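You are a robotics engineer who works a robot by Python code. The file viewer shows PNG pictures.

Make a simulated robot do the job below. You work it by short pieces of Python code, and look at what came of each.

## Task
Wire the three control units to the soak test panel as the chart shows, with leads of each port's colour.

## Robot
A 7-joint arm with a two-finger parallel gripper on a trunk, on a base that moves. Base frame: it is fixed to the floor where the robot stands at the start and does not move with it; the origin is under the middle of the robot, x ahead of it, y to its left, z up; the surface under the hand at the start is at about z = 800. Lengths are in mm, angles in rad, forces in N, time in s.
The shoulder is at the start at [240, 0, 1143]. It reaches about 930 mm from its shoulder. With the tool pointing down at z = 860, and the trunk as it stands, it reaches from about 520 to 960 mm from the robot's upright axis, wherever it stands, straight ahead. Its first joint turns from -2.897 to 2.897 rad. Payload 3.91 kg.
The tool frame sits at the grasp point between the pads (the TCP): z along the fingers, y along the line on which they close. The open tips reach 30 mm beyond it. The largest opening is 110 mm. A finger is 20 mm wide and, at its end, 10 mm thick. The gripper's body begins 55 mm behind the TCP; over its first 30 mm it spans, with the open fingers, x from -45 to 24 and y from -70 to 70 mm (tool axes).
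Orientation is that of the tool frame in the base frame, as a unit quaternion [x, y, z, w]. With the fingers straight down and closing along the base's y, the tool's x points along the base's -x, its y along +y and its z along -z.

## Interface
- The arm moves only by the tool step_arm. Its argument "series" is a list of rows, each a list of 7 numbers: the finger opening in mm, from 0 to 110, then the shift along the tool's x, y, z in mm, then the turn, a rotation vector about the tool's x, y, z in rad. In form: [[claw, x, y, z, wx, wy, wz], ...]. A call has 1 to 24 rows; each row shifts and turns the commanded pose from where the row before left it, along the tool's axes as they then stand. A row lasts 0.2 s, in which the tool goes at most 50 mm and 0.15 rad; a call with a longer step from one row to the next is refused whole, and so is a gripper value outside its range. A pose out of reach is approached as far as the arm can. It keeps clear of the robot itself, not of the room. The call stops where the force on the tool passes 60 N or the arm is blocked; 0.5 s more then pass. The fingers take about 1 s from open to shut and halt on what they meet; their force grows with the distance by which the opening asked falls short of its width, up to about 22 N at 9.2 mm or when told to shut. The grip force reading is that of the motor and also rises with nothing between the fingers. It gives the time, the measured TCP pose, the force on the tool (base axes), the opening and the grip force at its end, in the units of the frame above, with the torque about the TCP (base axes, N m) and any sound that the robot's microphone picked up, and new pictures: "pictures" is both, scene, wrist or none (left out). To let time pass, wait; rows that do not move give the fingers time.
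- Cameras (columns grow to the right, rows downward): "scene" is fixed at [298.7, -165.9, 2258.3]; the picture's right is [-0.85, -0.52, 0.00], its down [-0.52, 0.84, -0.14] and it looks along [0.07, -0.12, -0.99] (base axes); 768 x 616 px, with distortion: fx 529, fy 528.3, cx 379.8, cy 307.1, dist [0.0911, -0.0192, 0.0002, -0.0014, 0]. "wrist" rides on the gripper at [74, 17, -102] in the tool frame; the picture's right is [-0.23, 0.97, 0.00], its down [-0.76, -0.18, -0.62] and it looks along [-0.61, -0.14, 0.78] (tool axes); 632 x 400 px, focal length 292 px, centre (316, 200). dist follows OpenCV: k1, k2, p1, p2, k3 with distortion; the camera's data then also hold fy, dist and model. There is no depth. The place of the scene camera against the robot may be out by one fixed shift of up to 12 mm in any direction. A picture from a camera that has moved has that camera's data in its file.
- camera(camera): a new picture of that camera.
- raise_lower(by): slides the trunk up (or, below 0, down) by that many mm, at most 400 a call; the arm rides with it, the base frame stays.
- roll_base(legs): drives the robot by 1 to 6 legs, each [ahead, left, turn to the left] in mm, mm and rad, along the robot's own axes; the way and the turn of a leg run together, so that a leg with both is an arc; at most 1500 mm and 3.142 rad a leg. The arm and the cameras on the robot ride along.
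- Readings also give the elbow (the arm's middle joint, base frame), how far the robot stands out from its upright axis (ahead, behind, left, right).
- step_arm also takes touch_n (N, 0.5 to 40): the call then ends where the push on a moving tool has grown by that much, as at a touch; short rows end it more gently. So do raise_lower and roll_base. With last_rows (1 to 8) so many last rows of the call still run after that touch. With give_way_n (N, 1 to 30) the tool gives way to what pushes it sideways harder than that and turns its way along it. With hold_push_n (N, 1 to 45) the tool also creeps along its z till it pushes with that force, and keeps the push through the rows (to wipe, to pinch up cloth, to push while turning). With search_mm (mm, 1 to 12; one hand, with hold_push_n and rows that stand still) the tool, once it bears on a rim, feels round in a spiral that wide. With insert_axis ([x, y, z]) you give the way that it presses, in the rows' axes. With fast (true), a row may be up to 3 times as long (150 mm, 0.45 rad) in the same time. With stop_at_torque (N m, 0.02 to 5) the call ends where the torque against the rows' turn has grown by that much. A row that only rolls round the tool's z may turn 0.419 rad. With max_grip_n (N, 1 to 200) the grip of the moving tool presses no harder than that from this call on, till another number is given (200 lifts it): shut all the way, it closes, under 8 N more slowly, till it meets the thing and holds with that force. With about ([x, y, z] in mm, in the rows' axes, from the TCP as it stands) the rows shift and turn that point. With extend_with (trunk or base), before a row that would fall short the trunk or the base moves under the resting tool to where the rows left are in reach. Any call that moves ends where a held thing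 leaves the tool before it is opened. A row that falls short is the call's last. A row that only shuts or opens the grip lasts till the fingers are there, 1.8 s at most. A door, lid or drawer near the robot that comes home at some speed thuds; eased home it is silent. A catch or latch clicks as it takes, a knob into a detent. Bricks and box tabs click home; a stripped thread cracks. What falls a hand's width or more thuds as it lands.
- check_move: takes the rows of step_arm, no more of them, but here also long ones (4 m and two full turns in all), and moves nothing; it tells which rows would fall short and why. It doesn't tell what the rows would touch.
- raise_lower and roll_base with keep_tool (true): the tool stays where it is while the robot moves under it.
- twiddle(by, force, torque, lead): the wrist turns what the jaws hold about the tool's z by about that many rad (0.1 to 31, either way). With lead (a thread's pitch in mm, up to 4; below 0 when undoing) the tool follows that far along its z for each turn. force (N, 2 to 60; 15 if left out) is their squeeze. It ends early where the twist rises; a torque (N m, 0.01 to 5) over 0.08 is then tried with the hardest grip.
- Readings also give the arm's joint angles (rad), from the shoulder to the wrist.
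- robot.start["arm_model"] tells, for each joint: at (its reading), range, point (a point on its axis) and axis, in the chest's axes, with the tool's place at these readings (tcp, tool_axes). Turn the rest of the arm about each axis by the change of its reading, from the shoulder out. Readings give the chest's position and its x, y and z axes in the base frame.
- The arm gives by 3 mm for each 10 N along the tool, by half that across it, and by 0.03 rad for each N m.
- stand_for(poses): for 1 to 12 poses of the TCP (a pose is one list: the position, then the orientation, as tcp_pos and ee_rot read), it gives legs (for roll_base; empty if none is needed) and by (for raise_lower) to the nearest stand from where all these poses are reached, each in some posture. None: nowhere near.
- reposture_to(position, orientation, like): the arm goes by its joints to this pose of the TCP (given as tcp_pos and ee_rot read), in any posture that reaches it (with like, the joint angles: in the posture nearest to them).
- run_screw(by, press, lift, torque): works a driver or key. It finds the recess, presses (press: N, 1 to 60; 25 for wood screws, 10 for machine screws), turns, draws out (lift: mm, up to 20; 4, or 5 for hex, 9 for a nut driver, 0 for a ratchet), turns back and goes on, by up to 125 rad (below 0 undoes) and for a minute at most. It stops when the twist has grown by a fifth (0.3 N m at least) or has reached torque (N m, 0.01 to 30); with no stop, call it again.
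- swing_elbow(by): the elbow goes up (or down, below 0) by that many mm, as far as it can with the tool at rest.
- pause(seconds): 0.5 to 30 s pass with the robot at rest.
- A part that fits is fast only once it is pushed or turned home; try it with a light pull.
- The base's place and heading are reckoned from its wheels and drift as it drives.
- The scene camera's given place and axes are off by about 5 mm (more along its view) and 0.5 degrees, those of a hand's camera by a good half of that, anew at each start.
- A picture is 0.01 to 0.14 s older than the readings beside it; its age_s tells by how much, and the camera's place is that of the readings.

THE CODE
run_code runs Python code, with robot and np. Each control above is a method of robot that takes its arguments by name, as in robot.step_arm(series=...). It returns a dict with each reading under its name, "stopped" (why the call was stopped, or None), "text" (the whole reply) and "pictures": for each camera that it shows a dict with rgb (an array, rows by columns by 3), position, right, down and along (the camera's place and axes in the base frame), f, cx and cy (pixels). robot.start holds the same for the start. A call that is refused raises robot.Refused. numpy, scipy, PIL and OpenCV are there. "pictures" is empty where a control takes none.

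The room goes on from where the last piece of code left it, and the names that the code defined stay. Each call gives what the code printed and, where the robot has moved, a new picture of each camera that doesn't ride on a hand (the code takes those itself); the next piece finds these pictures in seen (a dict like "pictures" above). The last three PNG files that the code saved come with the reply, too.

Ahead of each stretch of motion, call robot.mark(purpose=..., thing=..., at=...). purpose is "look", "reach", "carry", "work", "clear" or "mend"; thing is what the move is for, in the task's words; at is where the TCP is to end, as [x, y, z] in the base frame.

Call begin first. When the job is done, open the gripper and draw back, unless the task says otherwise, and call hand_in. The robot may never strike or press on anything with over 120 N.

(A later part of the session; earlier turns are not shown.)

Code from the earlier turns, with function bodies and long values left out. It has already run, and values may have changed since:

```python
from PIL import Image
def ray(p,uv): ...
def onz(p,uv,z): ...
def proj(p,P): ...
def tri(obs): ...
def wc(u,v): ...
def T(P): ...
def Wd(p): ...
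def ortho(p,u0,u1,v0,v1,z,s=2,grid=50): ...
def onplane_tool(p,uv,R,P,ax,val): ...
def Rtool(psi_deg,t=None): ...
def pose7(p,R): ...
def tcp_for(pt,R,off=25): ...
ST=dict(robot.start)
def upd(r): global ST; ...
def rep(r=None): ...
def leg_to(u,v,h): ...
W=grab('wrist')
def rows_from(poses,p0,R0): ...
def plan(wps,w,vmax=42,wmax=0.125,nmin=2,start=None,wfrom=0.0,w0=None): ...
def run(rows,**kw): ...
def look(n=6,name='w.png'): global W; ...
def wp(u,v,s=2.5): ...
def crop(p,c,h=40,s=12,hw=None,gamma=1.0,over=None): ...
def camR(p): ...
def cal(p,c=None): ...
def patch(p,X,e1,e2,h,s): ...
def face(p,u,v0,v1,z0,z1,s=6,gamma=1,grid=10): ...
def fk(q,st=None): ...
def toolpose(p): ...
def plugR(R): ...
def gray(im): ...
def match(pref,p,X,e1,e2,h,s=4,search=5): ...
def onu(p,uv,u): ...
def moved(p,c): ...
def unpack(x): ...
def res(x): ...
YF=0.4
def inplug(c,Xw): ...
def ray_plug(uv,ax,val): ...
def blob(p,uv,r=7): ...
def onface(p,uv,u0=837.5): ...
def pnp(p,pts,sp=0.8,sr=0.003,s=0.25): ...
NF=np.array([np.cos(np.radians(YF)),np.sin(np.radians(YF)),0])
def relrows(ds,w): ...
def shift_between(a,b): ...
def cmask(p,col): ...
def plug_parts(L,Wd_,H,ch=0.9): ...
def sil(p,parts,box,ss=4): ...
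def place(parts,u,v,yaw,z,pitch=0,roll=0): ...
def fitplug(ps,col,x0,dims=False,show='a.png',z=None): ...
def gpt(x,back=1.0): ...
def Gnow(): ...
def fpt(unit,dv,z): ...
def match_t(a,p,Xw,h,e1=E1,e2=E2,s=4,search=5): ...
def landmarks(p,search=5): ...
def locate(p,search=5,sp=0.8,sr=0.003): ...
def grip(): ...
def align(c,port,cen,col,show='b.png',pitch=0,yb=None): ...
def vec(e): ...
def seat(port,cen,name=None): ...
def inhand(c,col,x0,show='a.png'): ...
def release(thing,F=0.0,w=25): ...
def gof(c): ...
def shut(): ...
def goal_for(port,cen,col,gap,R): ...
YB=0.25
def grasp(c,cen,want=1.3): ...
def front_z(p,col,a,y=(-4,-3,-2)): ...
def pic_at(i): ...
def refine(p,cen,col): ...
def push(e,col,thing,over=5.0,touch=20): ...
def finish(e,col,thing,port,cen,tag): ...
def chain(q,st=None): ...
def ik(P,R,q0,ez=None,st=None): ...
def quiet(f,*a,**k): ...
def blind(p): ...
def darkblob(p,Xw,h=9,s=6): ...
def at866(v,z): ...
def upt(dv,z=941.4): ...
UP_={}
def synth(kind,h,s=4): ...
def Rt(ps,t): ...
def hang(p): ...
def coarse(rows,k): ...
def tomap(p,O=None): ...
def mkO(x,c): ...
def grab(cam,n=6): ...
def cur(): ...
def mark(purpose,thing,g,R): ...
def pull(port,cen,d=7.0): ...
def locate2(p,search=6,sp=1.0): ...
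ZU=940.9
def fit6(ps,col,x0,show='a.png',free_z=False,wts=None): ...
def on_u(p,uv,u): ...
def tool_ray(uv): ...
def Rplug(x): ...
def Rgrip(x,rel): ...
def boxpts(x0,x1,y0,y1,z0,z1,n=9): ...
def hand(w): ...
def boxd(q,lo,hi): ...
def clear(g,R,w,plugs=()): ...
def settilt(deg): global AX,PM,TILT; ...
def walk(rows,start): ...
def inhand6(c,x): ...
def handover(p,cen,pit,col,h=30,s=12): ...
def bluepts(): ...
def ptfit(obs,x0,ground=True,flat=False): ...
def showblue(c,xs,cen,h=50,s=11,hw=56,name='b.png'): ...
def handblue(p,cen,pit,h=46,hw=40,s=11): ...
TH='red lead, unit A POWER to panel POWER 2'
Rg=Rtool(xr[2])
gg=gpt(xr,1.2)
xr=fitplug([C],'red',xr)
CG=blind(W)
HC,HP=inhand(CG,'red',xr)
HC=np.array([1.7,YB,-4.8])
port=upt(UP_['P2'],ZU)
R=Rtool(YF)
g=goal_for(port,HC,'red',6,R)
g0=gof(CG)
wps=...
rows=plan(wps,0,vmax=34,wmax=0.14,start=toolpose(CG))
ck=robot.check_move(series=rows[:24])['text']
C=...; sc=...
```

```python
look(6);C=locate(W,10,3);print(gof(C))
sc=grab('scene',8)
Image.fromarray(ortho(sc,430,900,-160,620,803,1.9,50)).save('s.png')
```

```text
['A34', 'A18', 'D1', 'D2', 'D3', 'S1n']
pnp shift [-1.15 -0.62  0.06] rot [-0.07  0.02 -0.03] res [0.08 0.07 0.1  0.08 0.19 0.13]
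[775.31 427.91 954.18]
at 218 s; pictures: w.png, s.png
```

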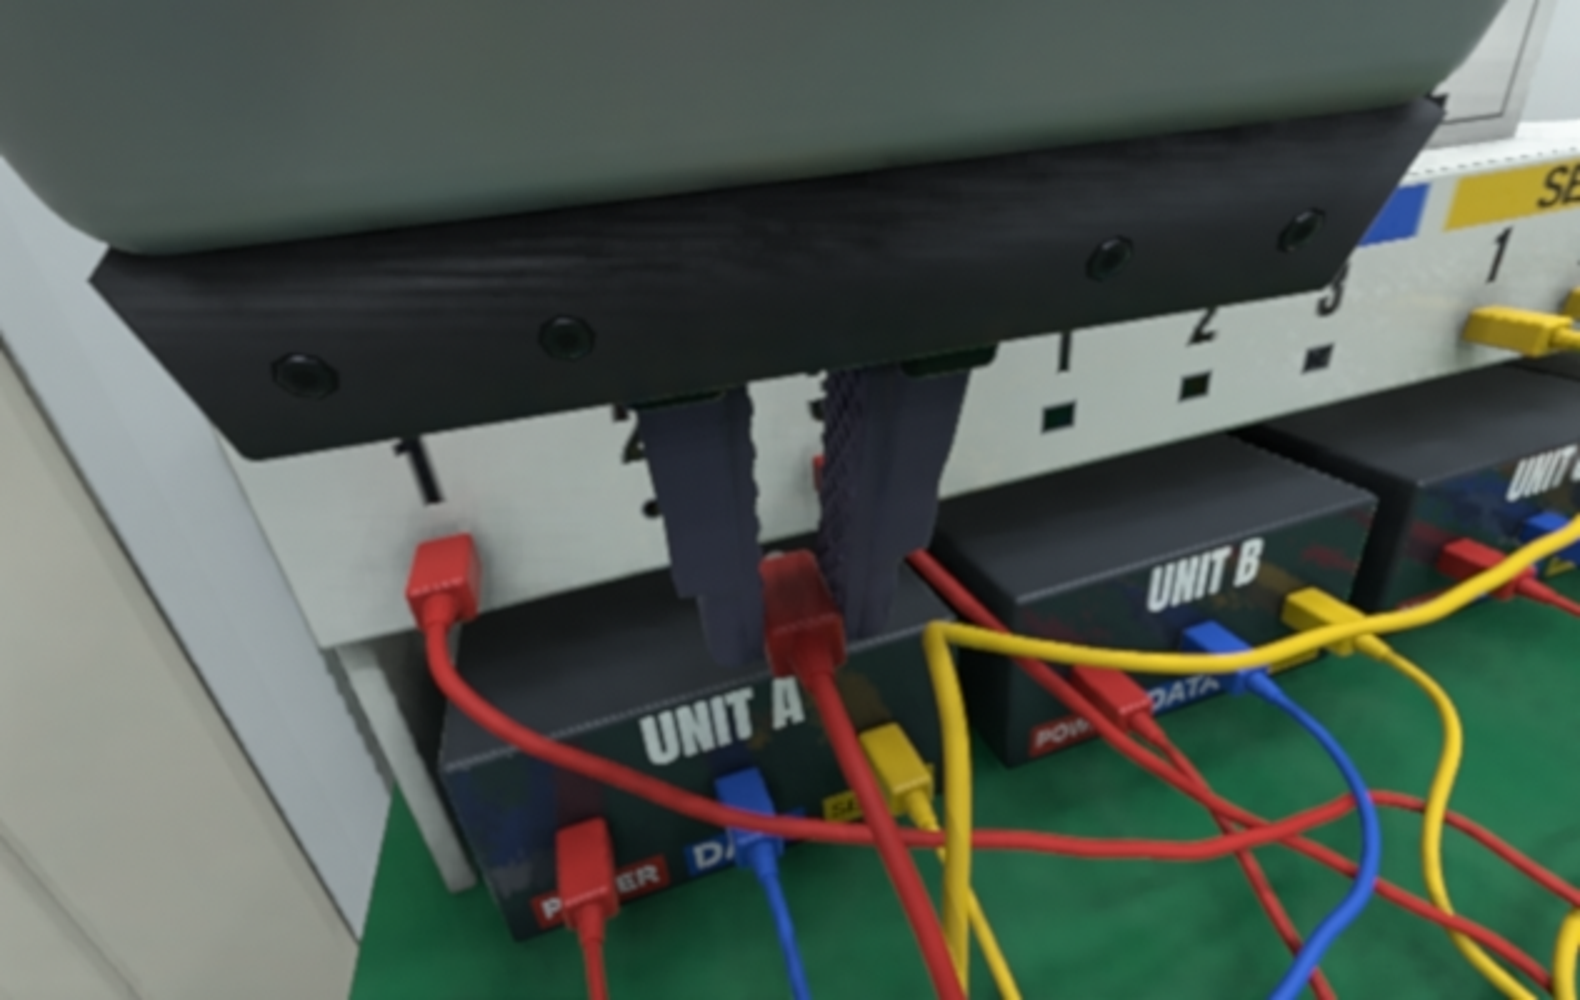

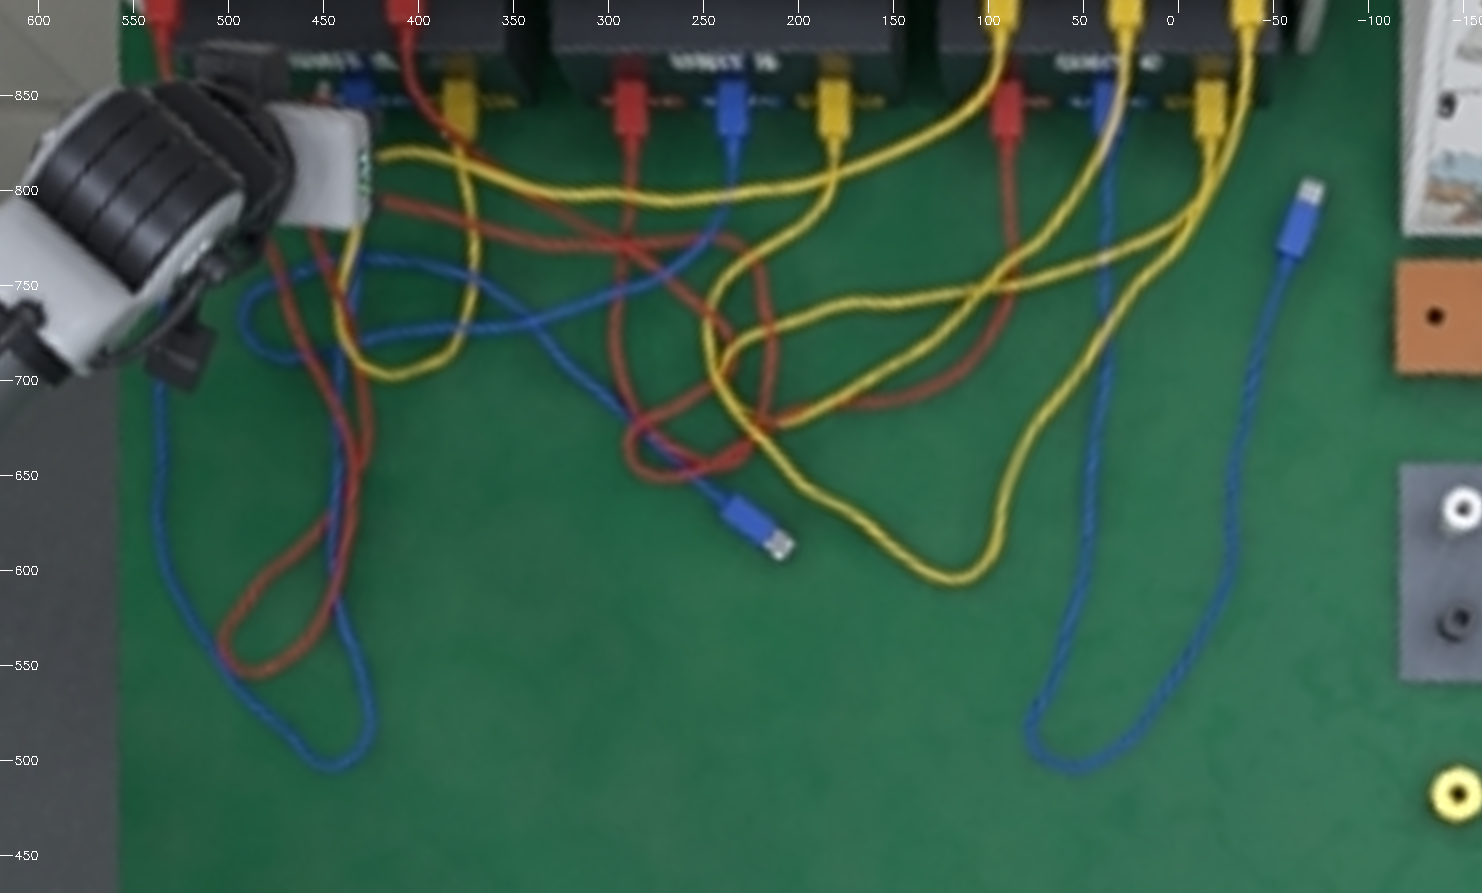

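```python
g=goal_for(port,HC,'red',5.5,R)
rows=plan([(g+[-16,-2,1],R),(g,R)],0,vmax=16,start=toolpose(C));print(len(rows));r=run(rows)
look(8);C=locate(W,7,2.0);HC=refine(W,HC,'red')
e=align(C,port,HC,'red',pitch=HP)
```

```text
6
stopped: None | t 219.0 tcp(T) [814.87 446.15 968.87] grip pt [825.54 446.32 946.26] yaw 0.40 pitch 0.25 roll 0.25 F(T) [-0.79 -0.45 -0.4 ] tq [ 0.01 -0.01  0.05] w 13.9 gf 22.3
   q [-1.014, 1.698, 1.658, 1.648, -1.405, -1.129, -0.707] elbow [ 417.55  635.7  1185.9 ]
    ["joints allow a turn about the tool's z of: [3.665, -4.014]"]
['D1', 'D2', 'D2n', 'P1n', 'P3n', 'D1n']
pnp shift [-1.21 -0.61 -0.11] rot [ 0.13 -0.16  0.13] res [0.53 0.58 0.25 0.12 0.21 0.38]
height from edge -5.38, from bench -4.80
G [824.6  446.19 946.46] to go (in, left, up): [ 5.94  0.44 -0.35]
at 219 s; pictures: scene, w.png, b.png
```

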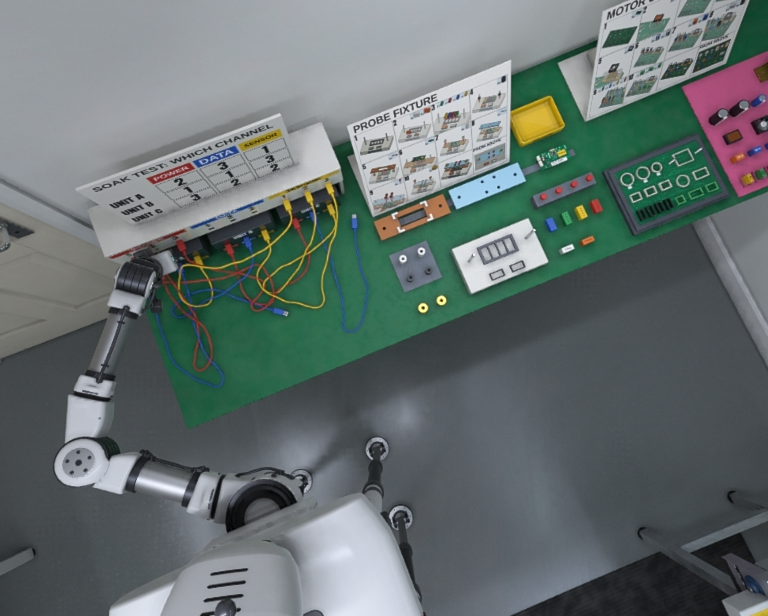

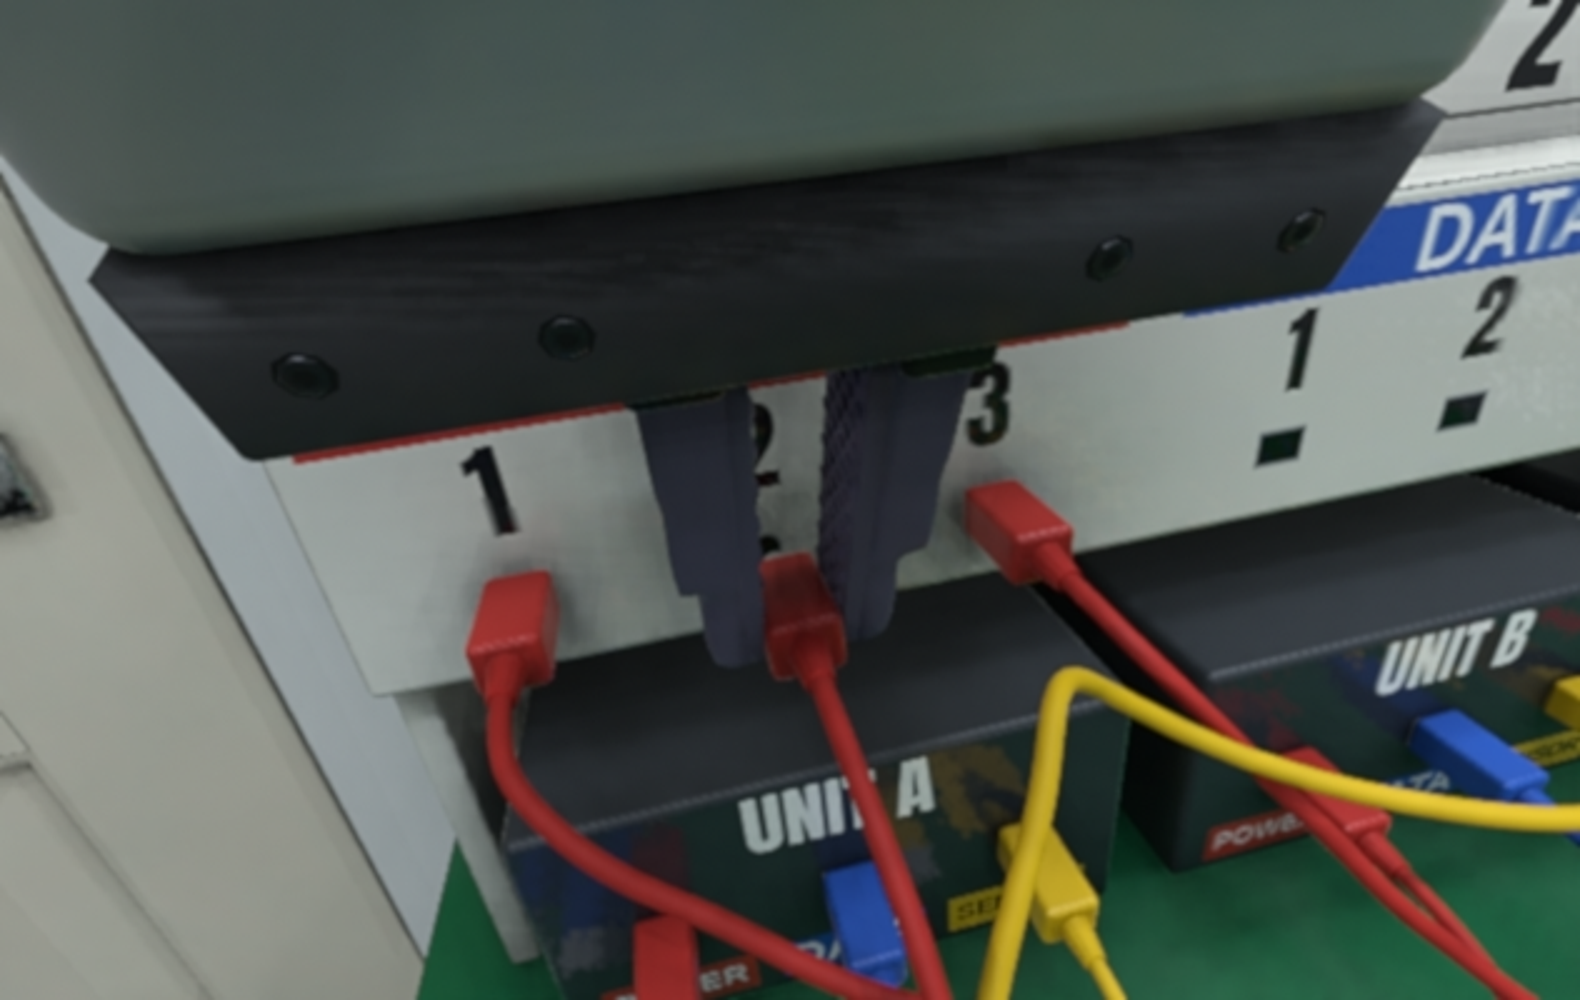

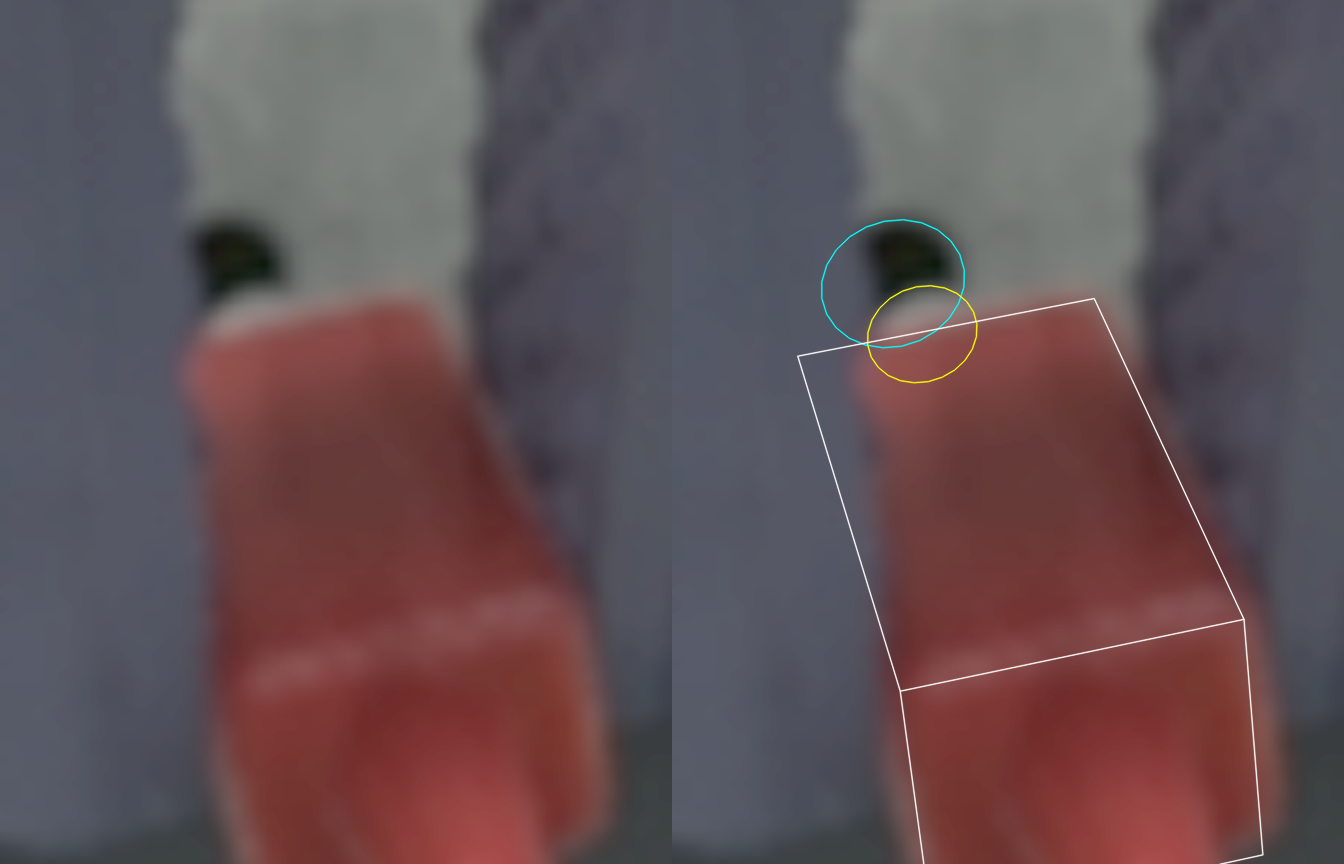

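```python
C,F=finish(np.array([e[0],0.25,-0.6]),'red',TH,port,HC,'P2')
if F is not None and F<2.5:
    run(relrows([-NF*(5-F)/2.8],0));C=seat(port,HC);F=T(ST['ft_force'])@NF;print('pull force %.1f'%F)
sc=grab('scene',10)
Image.fromarray(ortho(sc,430,900,-160,620,803,1.9,50)).save('s.png')
```

```text
stopped: None | t 221.2 tcp(T) [831.24 446.84 967.76] grip pt [841.72 447.01 945.06] yaw 0.50 pitch -0.23 roll 0.21 F(T) [-9.23  1.83  2.1 ] tq [0.05 0.16 0.09] w 13.8 gf 21.8
   q [-0.97, 1.684, 1.655, 1.569, -1.415, -1.141, -0.67] elbow [ 430.23  625.87 1179.9 ]
    ["joints allow a turn about the tool's z of: [3.665, -4.014]", 'heard: snap']
stopped: None | t 221.7 tcp(T) [831.85 447.56 967.56] grip pt [842.78 447.81 945.07] yaw 0.49 pitch 0.92 roll 0.38 F(T) [8.69 1.48 1.3 ] tq [ 0.04 -0.31  0.02] w 13.8 gf 21.7
   q [-0.984, 1.682, 1.653, 1.595, -1.393, -1.126, -0.686] elbow [ 424.21  626.33 1179.2 ]
    ["joints allow a turn about the tool's z of: [3.665, -4.014]"]
['B69', 'D1', 'P1n', 'D1n']
pnp shift [-1.89 -0.57  0.28] rot [ 0.01 -0.04 -0.09] res [0.06 0.44 0.04 0.76]
port in plug frame [13.77  0.   -4.77]  body-to-face gap -0.93
pull force 8.7
at 222 s; pictures: scene, w.png, s.png
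```

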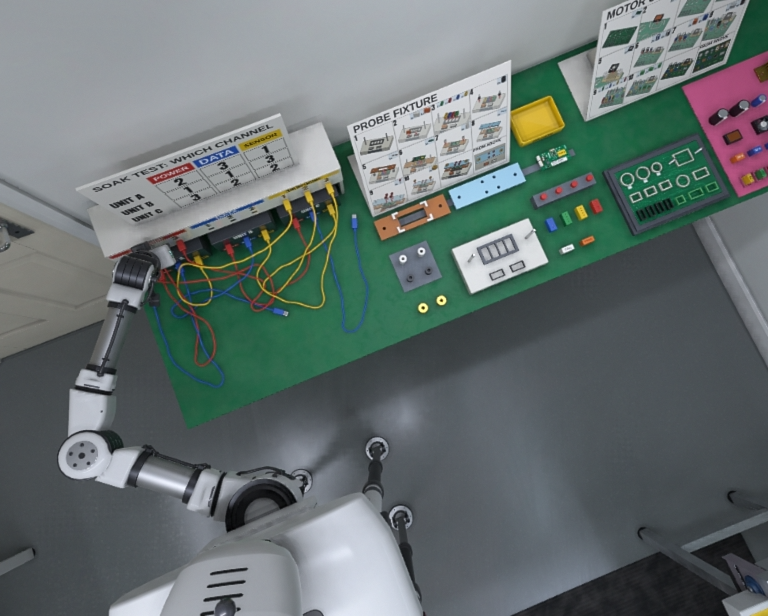

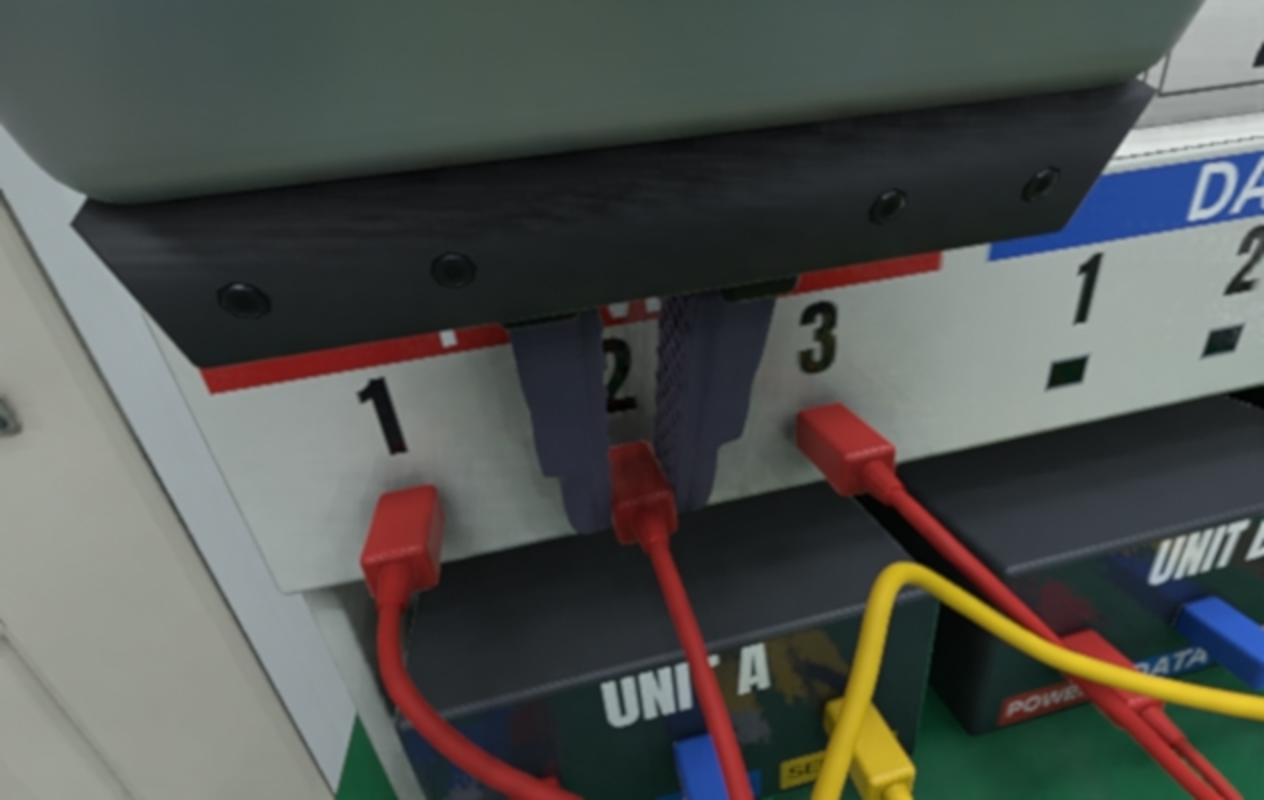

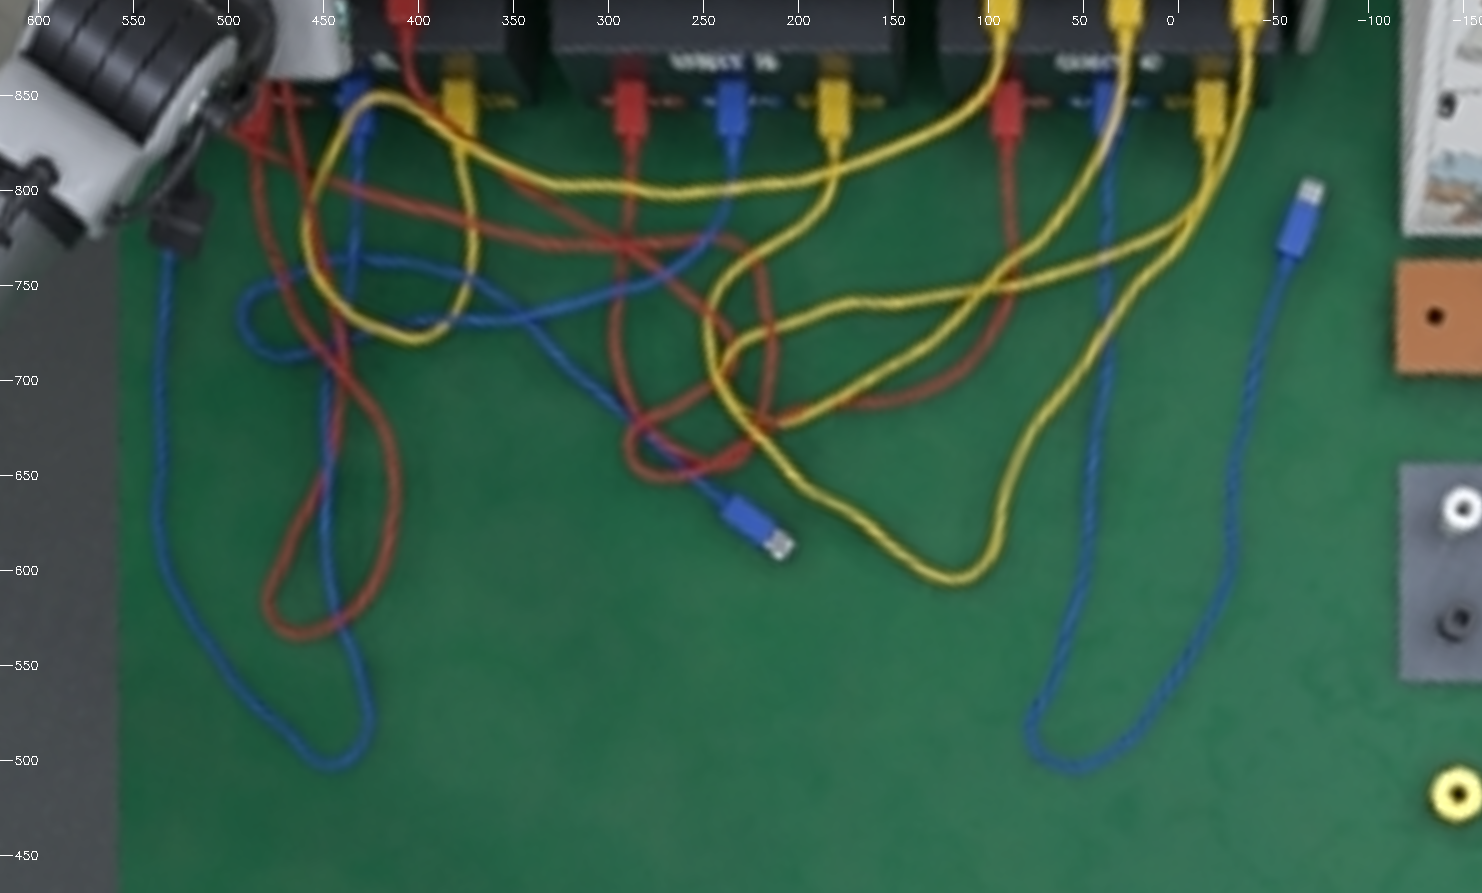

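```python
C=release(TH,F)
g0=gof(C);Rs=toolpose(C)[1];print(g0)
TH='blue lead, unit B DATA to panel DATA 1'
xb=(615,244,-128)
Rg=Rtool(xb[2]);gg=gpt(xb,1.5);gh=gg-T(Rg[:,2])*44;print(gh)
wps=[(g0+[-12,0,25],Rtool(YF)),(np.array([750,400,972.]),Rtool(-38,np.radians(23))),(np.array([660,300,920.]),Rtool(-100,np.radians(22))),(gh,Rg)]
rows=plan(wps,25,wmax=0.135,start=toolpose(C));print(len(rows))
ck=robot.check_move(series=rows[:24])['text'];print(ck)
if 'every row' in ck:
    mark('reach',TH,gg,Rg);r=run(rows)
    look(8);C=blind(W);print(gof(C))
    xb=fitplug([C],'blue',xb);x6=fit6([C],'blue',(*xb,0,0),show=None)
```

```text
['D1', 'P1n', 'P3n', 'D1n']
pnp shift [-1.56  0.69  0.57] rot [ 0.09 -0.06  0.03] res [0.84 0.09 0.26 0.29]
[840.1  445.57 944.55]
[627.37 259.84 849.68]
20
every row is in reach
stopped: None | t 227.0 tcp(T) [631.42 269.06 873.91] grip pt [625.   260.82 851.2 ] yaw -128.04 pitch -0.28 roll 0.06 F(T) [-0.16 -0.98 -0.5 ] tq [-0.    0.02 -0.01] w 24.9 gf 0.1
   q [-0.916, 1.414, 1.653, 1.822, -1.819, -1.428, 1.356] elbow [ 444.26  608.37 1081.  ]
    ["joints allow a turn about the tool's z of: [1.571, -4.887]"]
G readings [[625.   260.82 851.76]
 [630.63 270.41 851.23]
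 [631.05 270.52 852.12]]
[625.   260.82 851.86]
blue [ 616.61  242.74 -127.68]
blue [ 616.92  243.06 -127.93   -0.96    2.66] z 806.2 cost 13.5
at 227 s; pictures: scene, w.png, a.png
```

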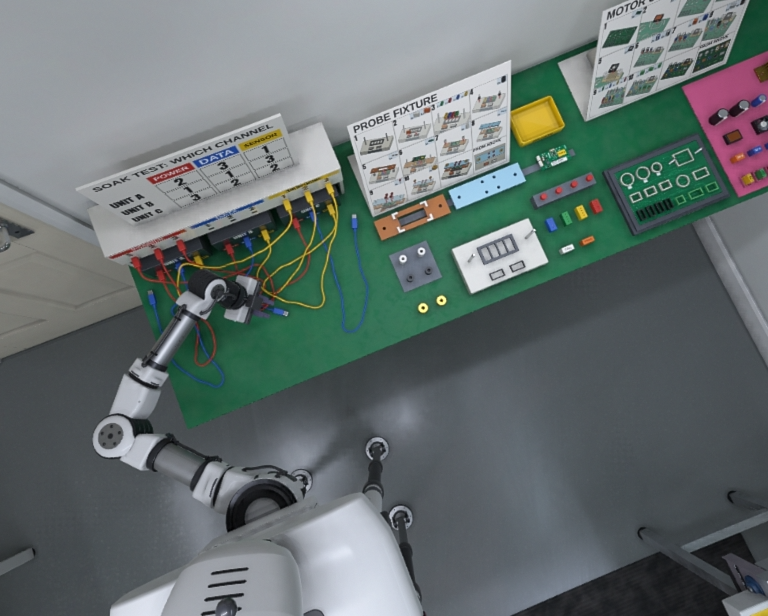

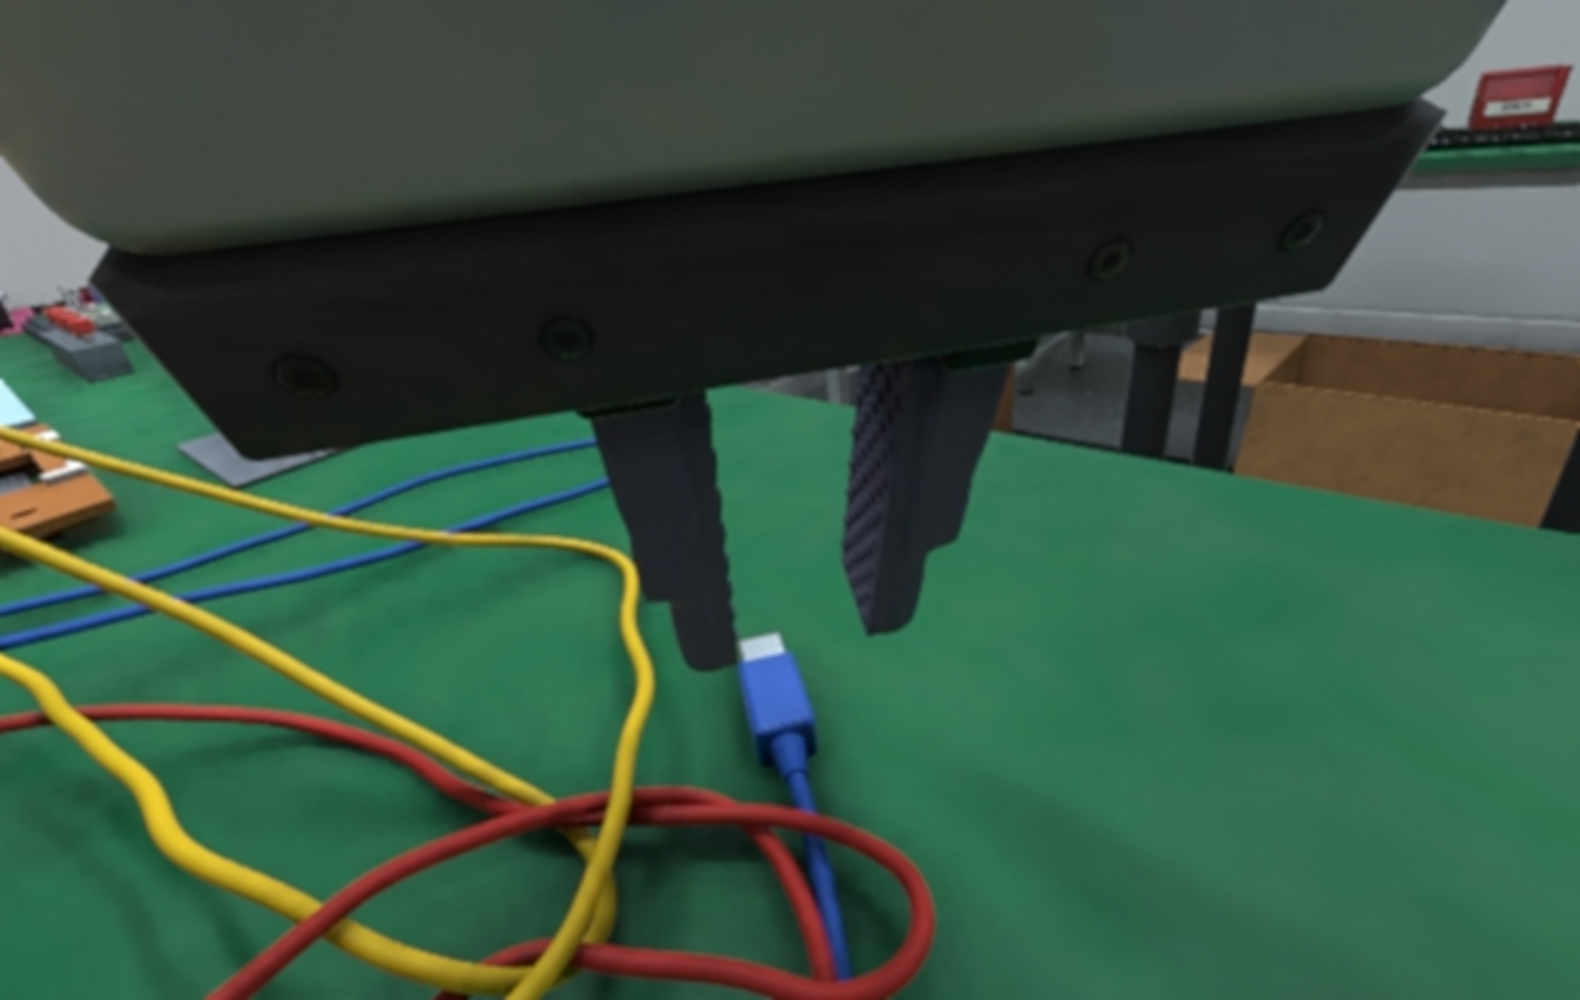

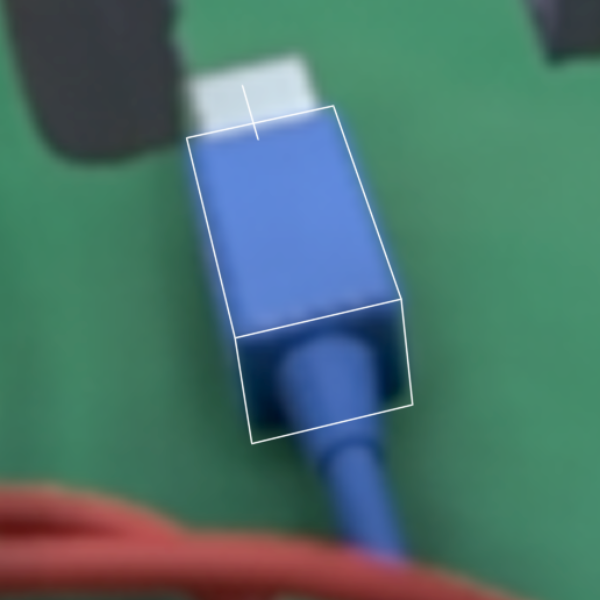

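```python
g=gpt(xb,1.6);R=Rtool(xb[2])
rows=plan([(g-T(R[:,2])*17,R),(g,R)],25,vmax=16,start=toolpose(C));print(len(rows));r=run(rows)
look(8);CG=blind(W);HC,HP=inhand(CG,'blue',xb)
Image.fromarray(handblue(W,HC,HP)).save('b.png')
```

```text
5
stopped: None | t 228.2 tcp(T) [623.98 253.13 832.23] grip pt [617.51 244.67 809.61] yaw -127.90 pitch 0.22 roll 0.22 F(T) [ 0.35 -0.49  0.7 ] tq [ 0.02 -0.01  0.01] w 25.0 gf 0.1
   q [-0.894, 1.342, 1.723, 1.806, -1.744, -1.367, 1.356] elbow [ 444.73  599.2  1055.6 ]
    ["joints allow a turn about the tool's z of: [1.571, -4.887]"]
G readings [[617.51 244.67 810.17]
 [624.06 254.03 809.4 ]
 [623.4  253.62 808.72]]
blue [ 615.83  242.19 -127.25]
G [617.51 244.67 809.27] in hand centre [ 3.37  0.19 -3.33] yaw 0.65 pitch -0.22
at 228 s; pictures: scene, w.png, a.png, b.png
```

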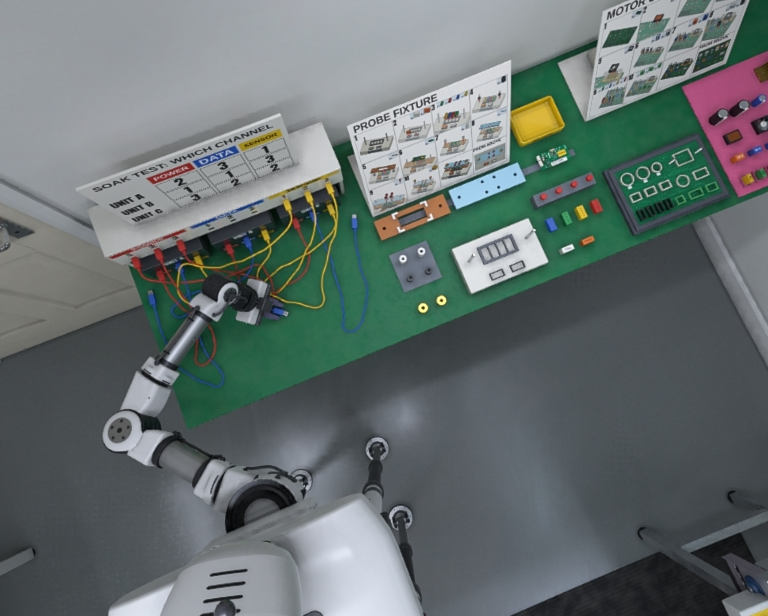

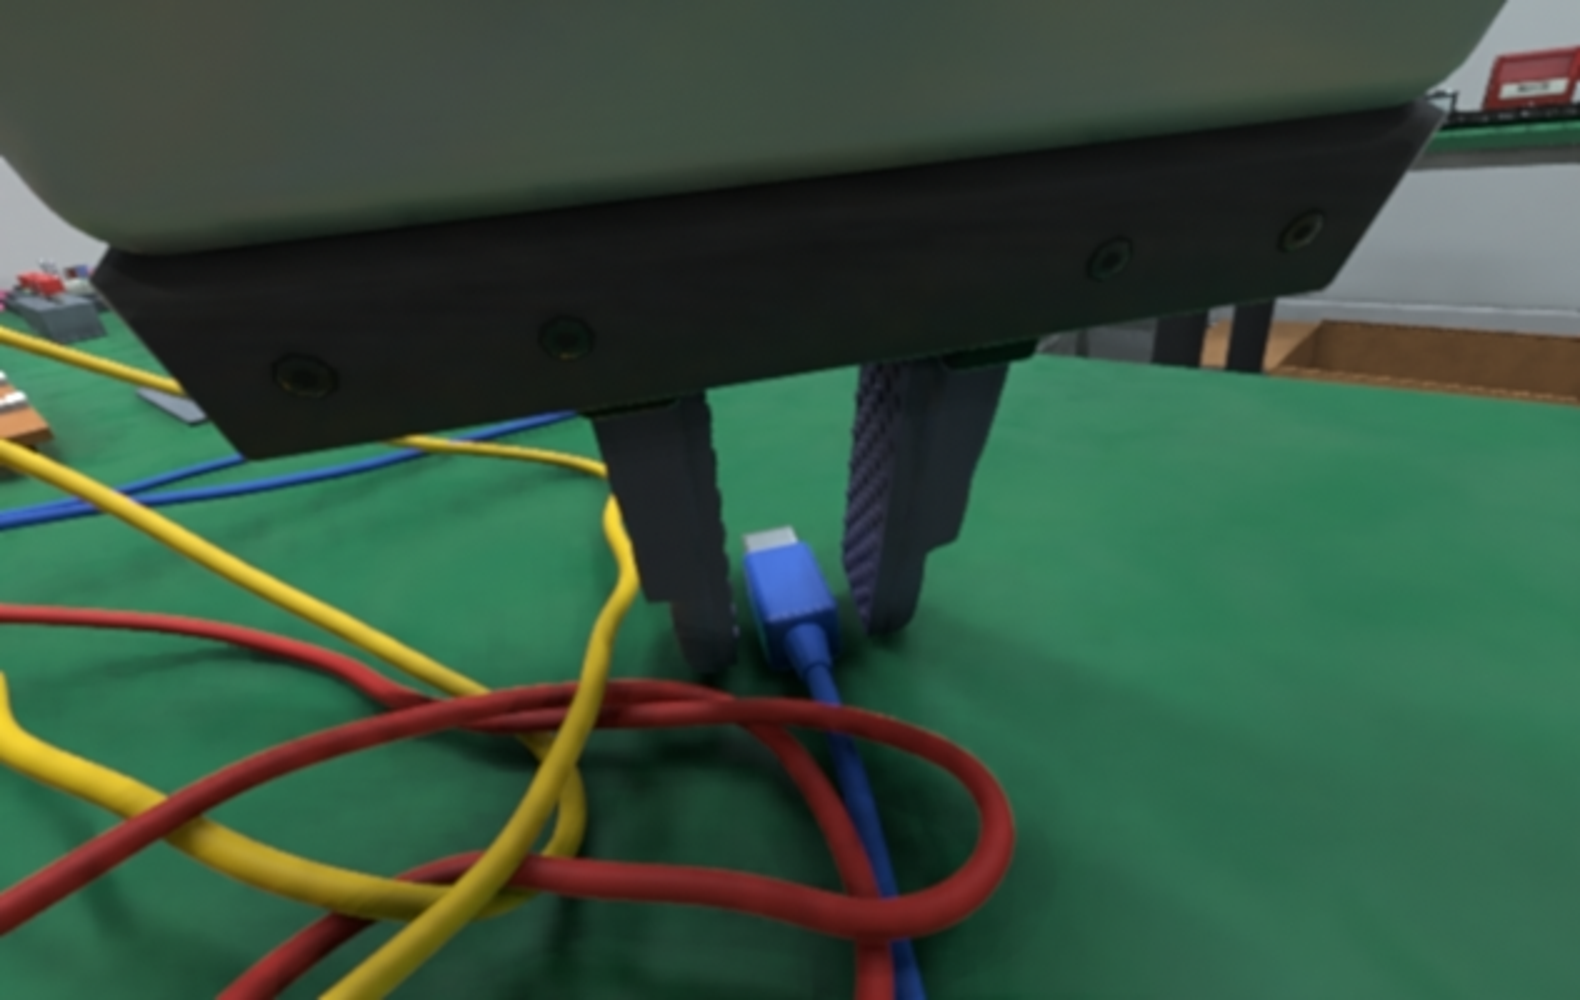

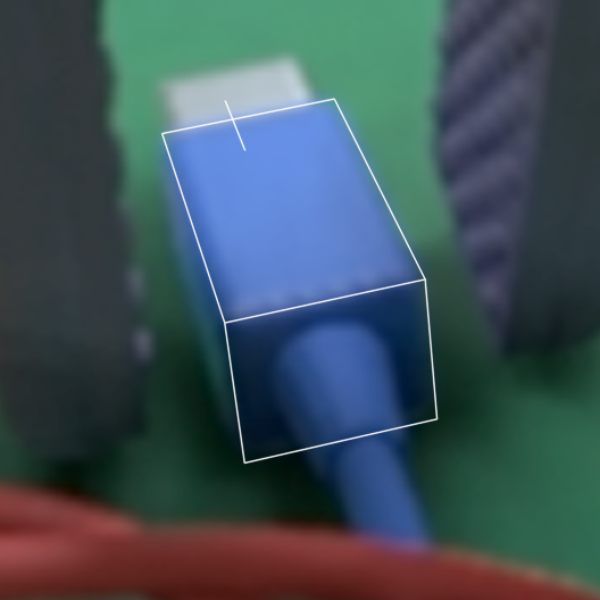

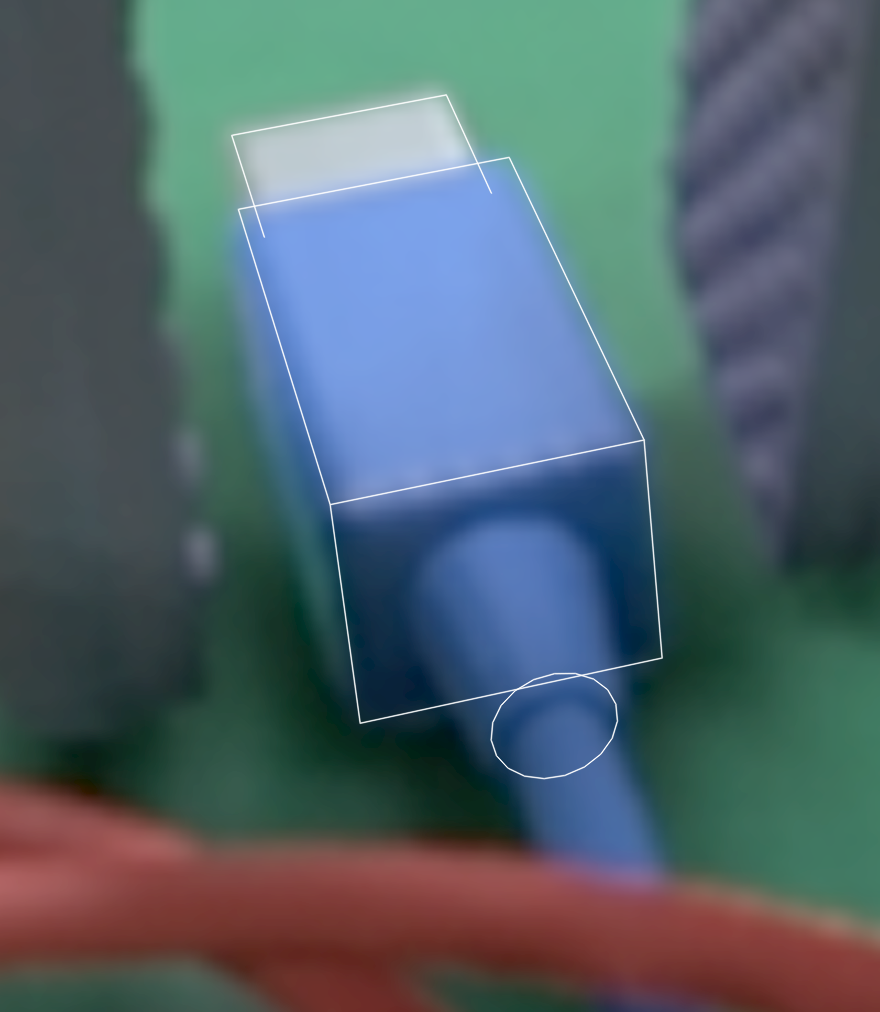

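```python
shut()
HC=np.array([3.7,YB,-3.6]);HP=0
port=upt(UP_['D1'],ZU);R=Rtool(YF);g=goal_for(port,HC,'blue',9,R);print(g)
mark('carry',TH,g,R)
g0=gof(CG)
wps=[(g0+[-8,10,13],Rtool(-125)),(np.array([596,296,845.]),Rtool(-105,np.radians(23))),(np.array([635,335,905.]),Rtool(-68,np.radians(22))),(np.array([725,320,956.]),Rtool(-22)),(g+[-24,1,4],R),(g,R)]
rows=plan(wps,0,vmax=36,wmax=0.138,start=toolpose(CG));print(len(rows))
ck=robot.check_move(series=rows[:24])['text'];print(ck)
if 'every row' in ck and 13<ST['width']<15:
    r=run(rows)
    look(8);C=locate(W,10,3);e=align(C,port,HC,'blue',pitch=HP)
    sc=grab('scene',8)
    Image.fromarray(ortho(sc,430,900,-160,620,803,1.9,50)).save('s.png')
```

```text
width 13.9 grip 21.7 F [-0.14  0.02  0.2 ]
[819.06 305.28 944.5 ]
20
every row is in reach
stopped: None | t 233.3 tcp(T) [810.83 304.11 964.74] grip pt [821.35 304.25 942.06] yaw 0.57 pitch -0.11 roll 0.08 F(T) [ 0.66  0.11 -0.1 ] tq [0.03 0.02 0.02] w 13.9 gf 21.8
   q [-0.777, 1.632, 1.599, 1.693, -1.269, -1.283, -0.983] elbow [ 478.9   576.92 1162.2 ]
    ["joints allow a turn about the tool's z of: [4.014, -3.665]"]
['B69', 'B18', 'D2', 'D3', 'S1n']
pnp shift [0.52 0.9  1.05] rot [0.01 0.   0.03] res [0.12 0.11 0.09 0.08 0.03]
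G [821.88 305.22 943.11] to go (in, left, up): [ 6.19 -0.03  1.44]
at 233 s; pictures: scene, w.png, b.png, s.png
```

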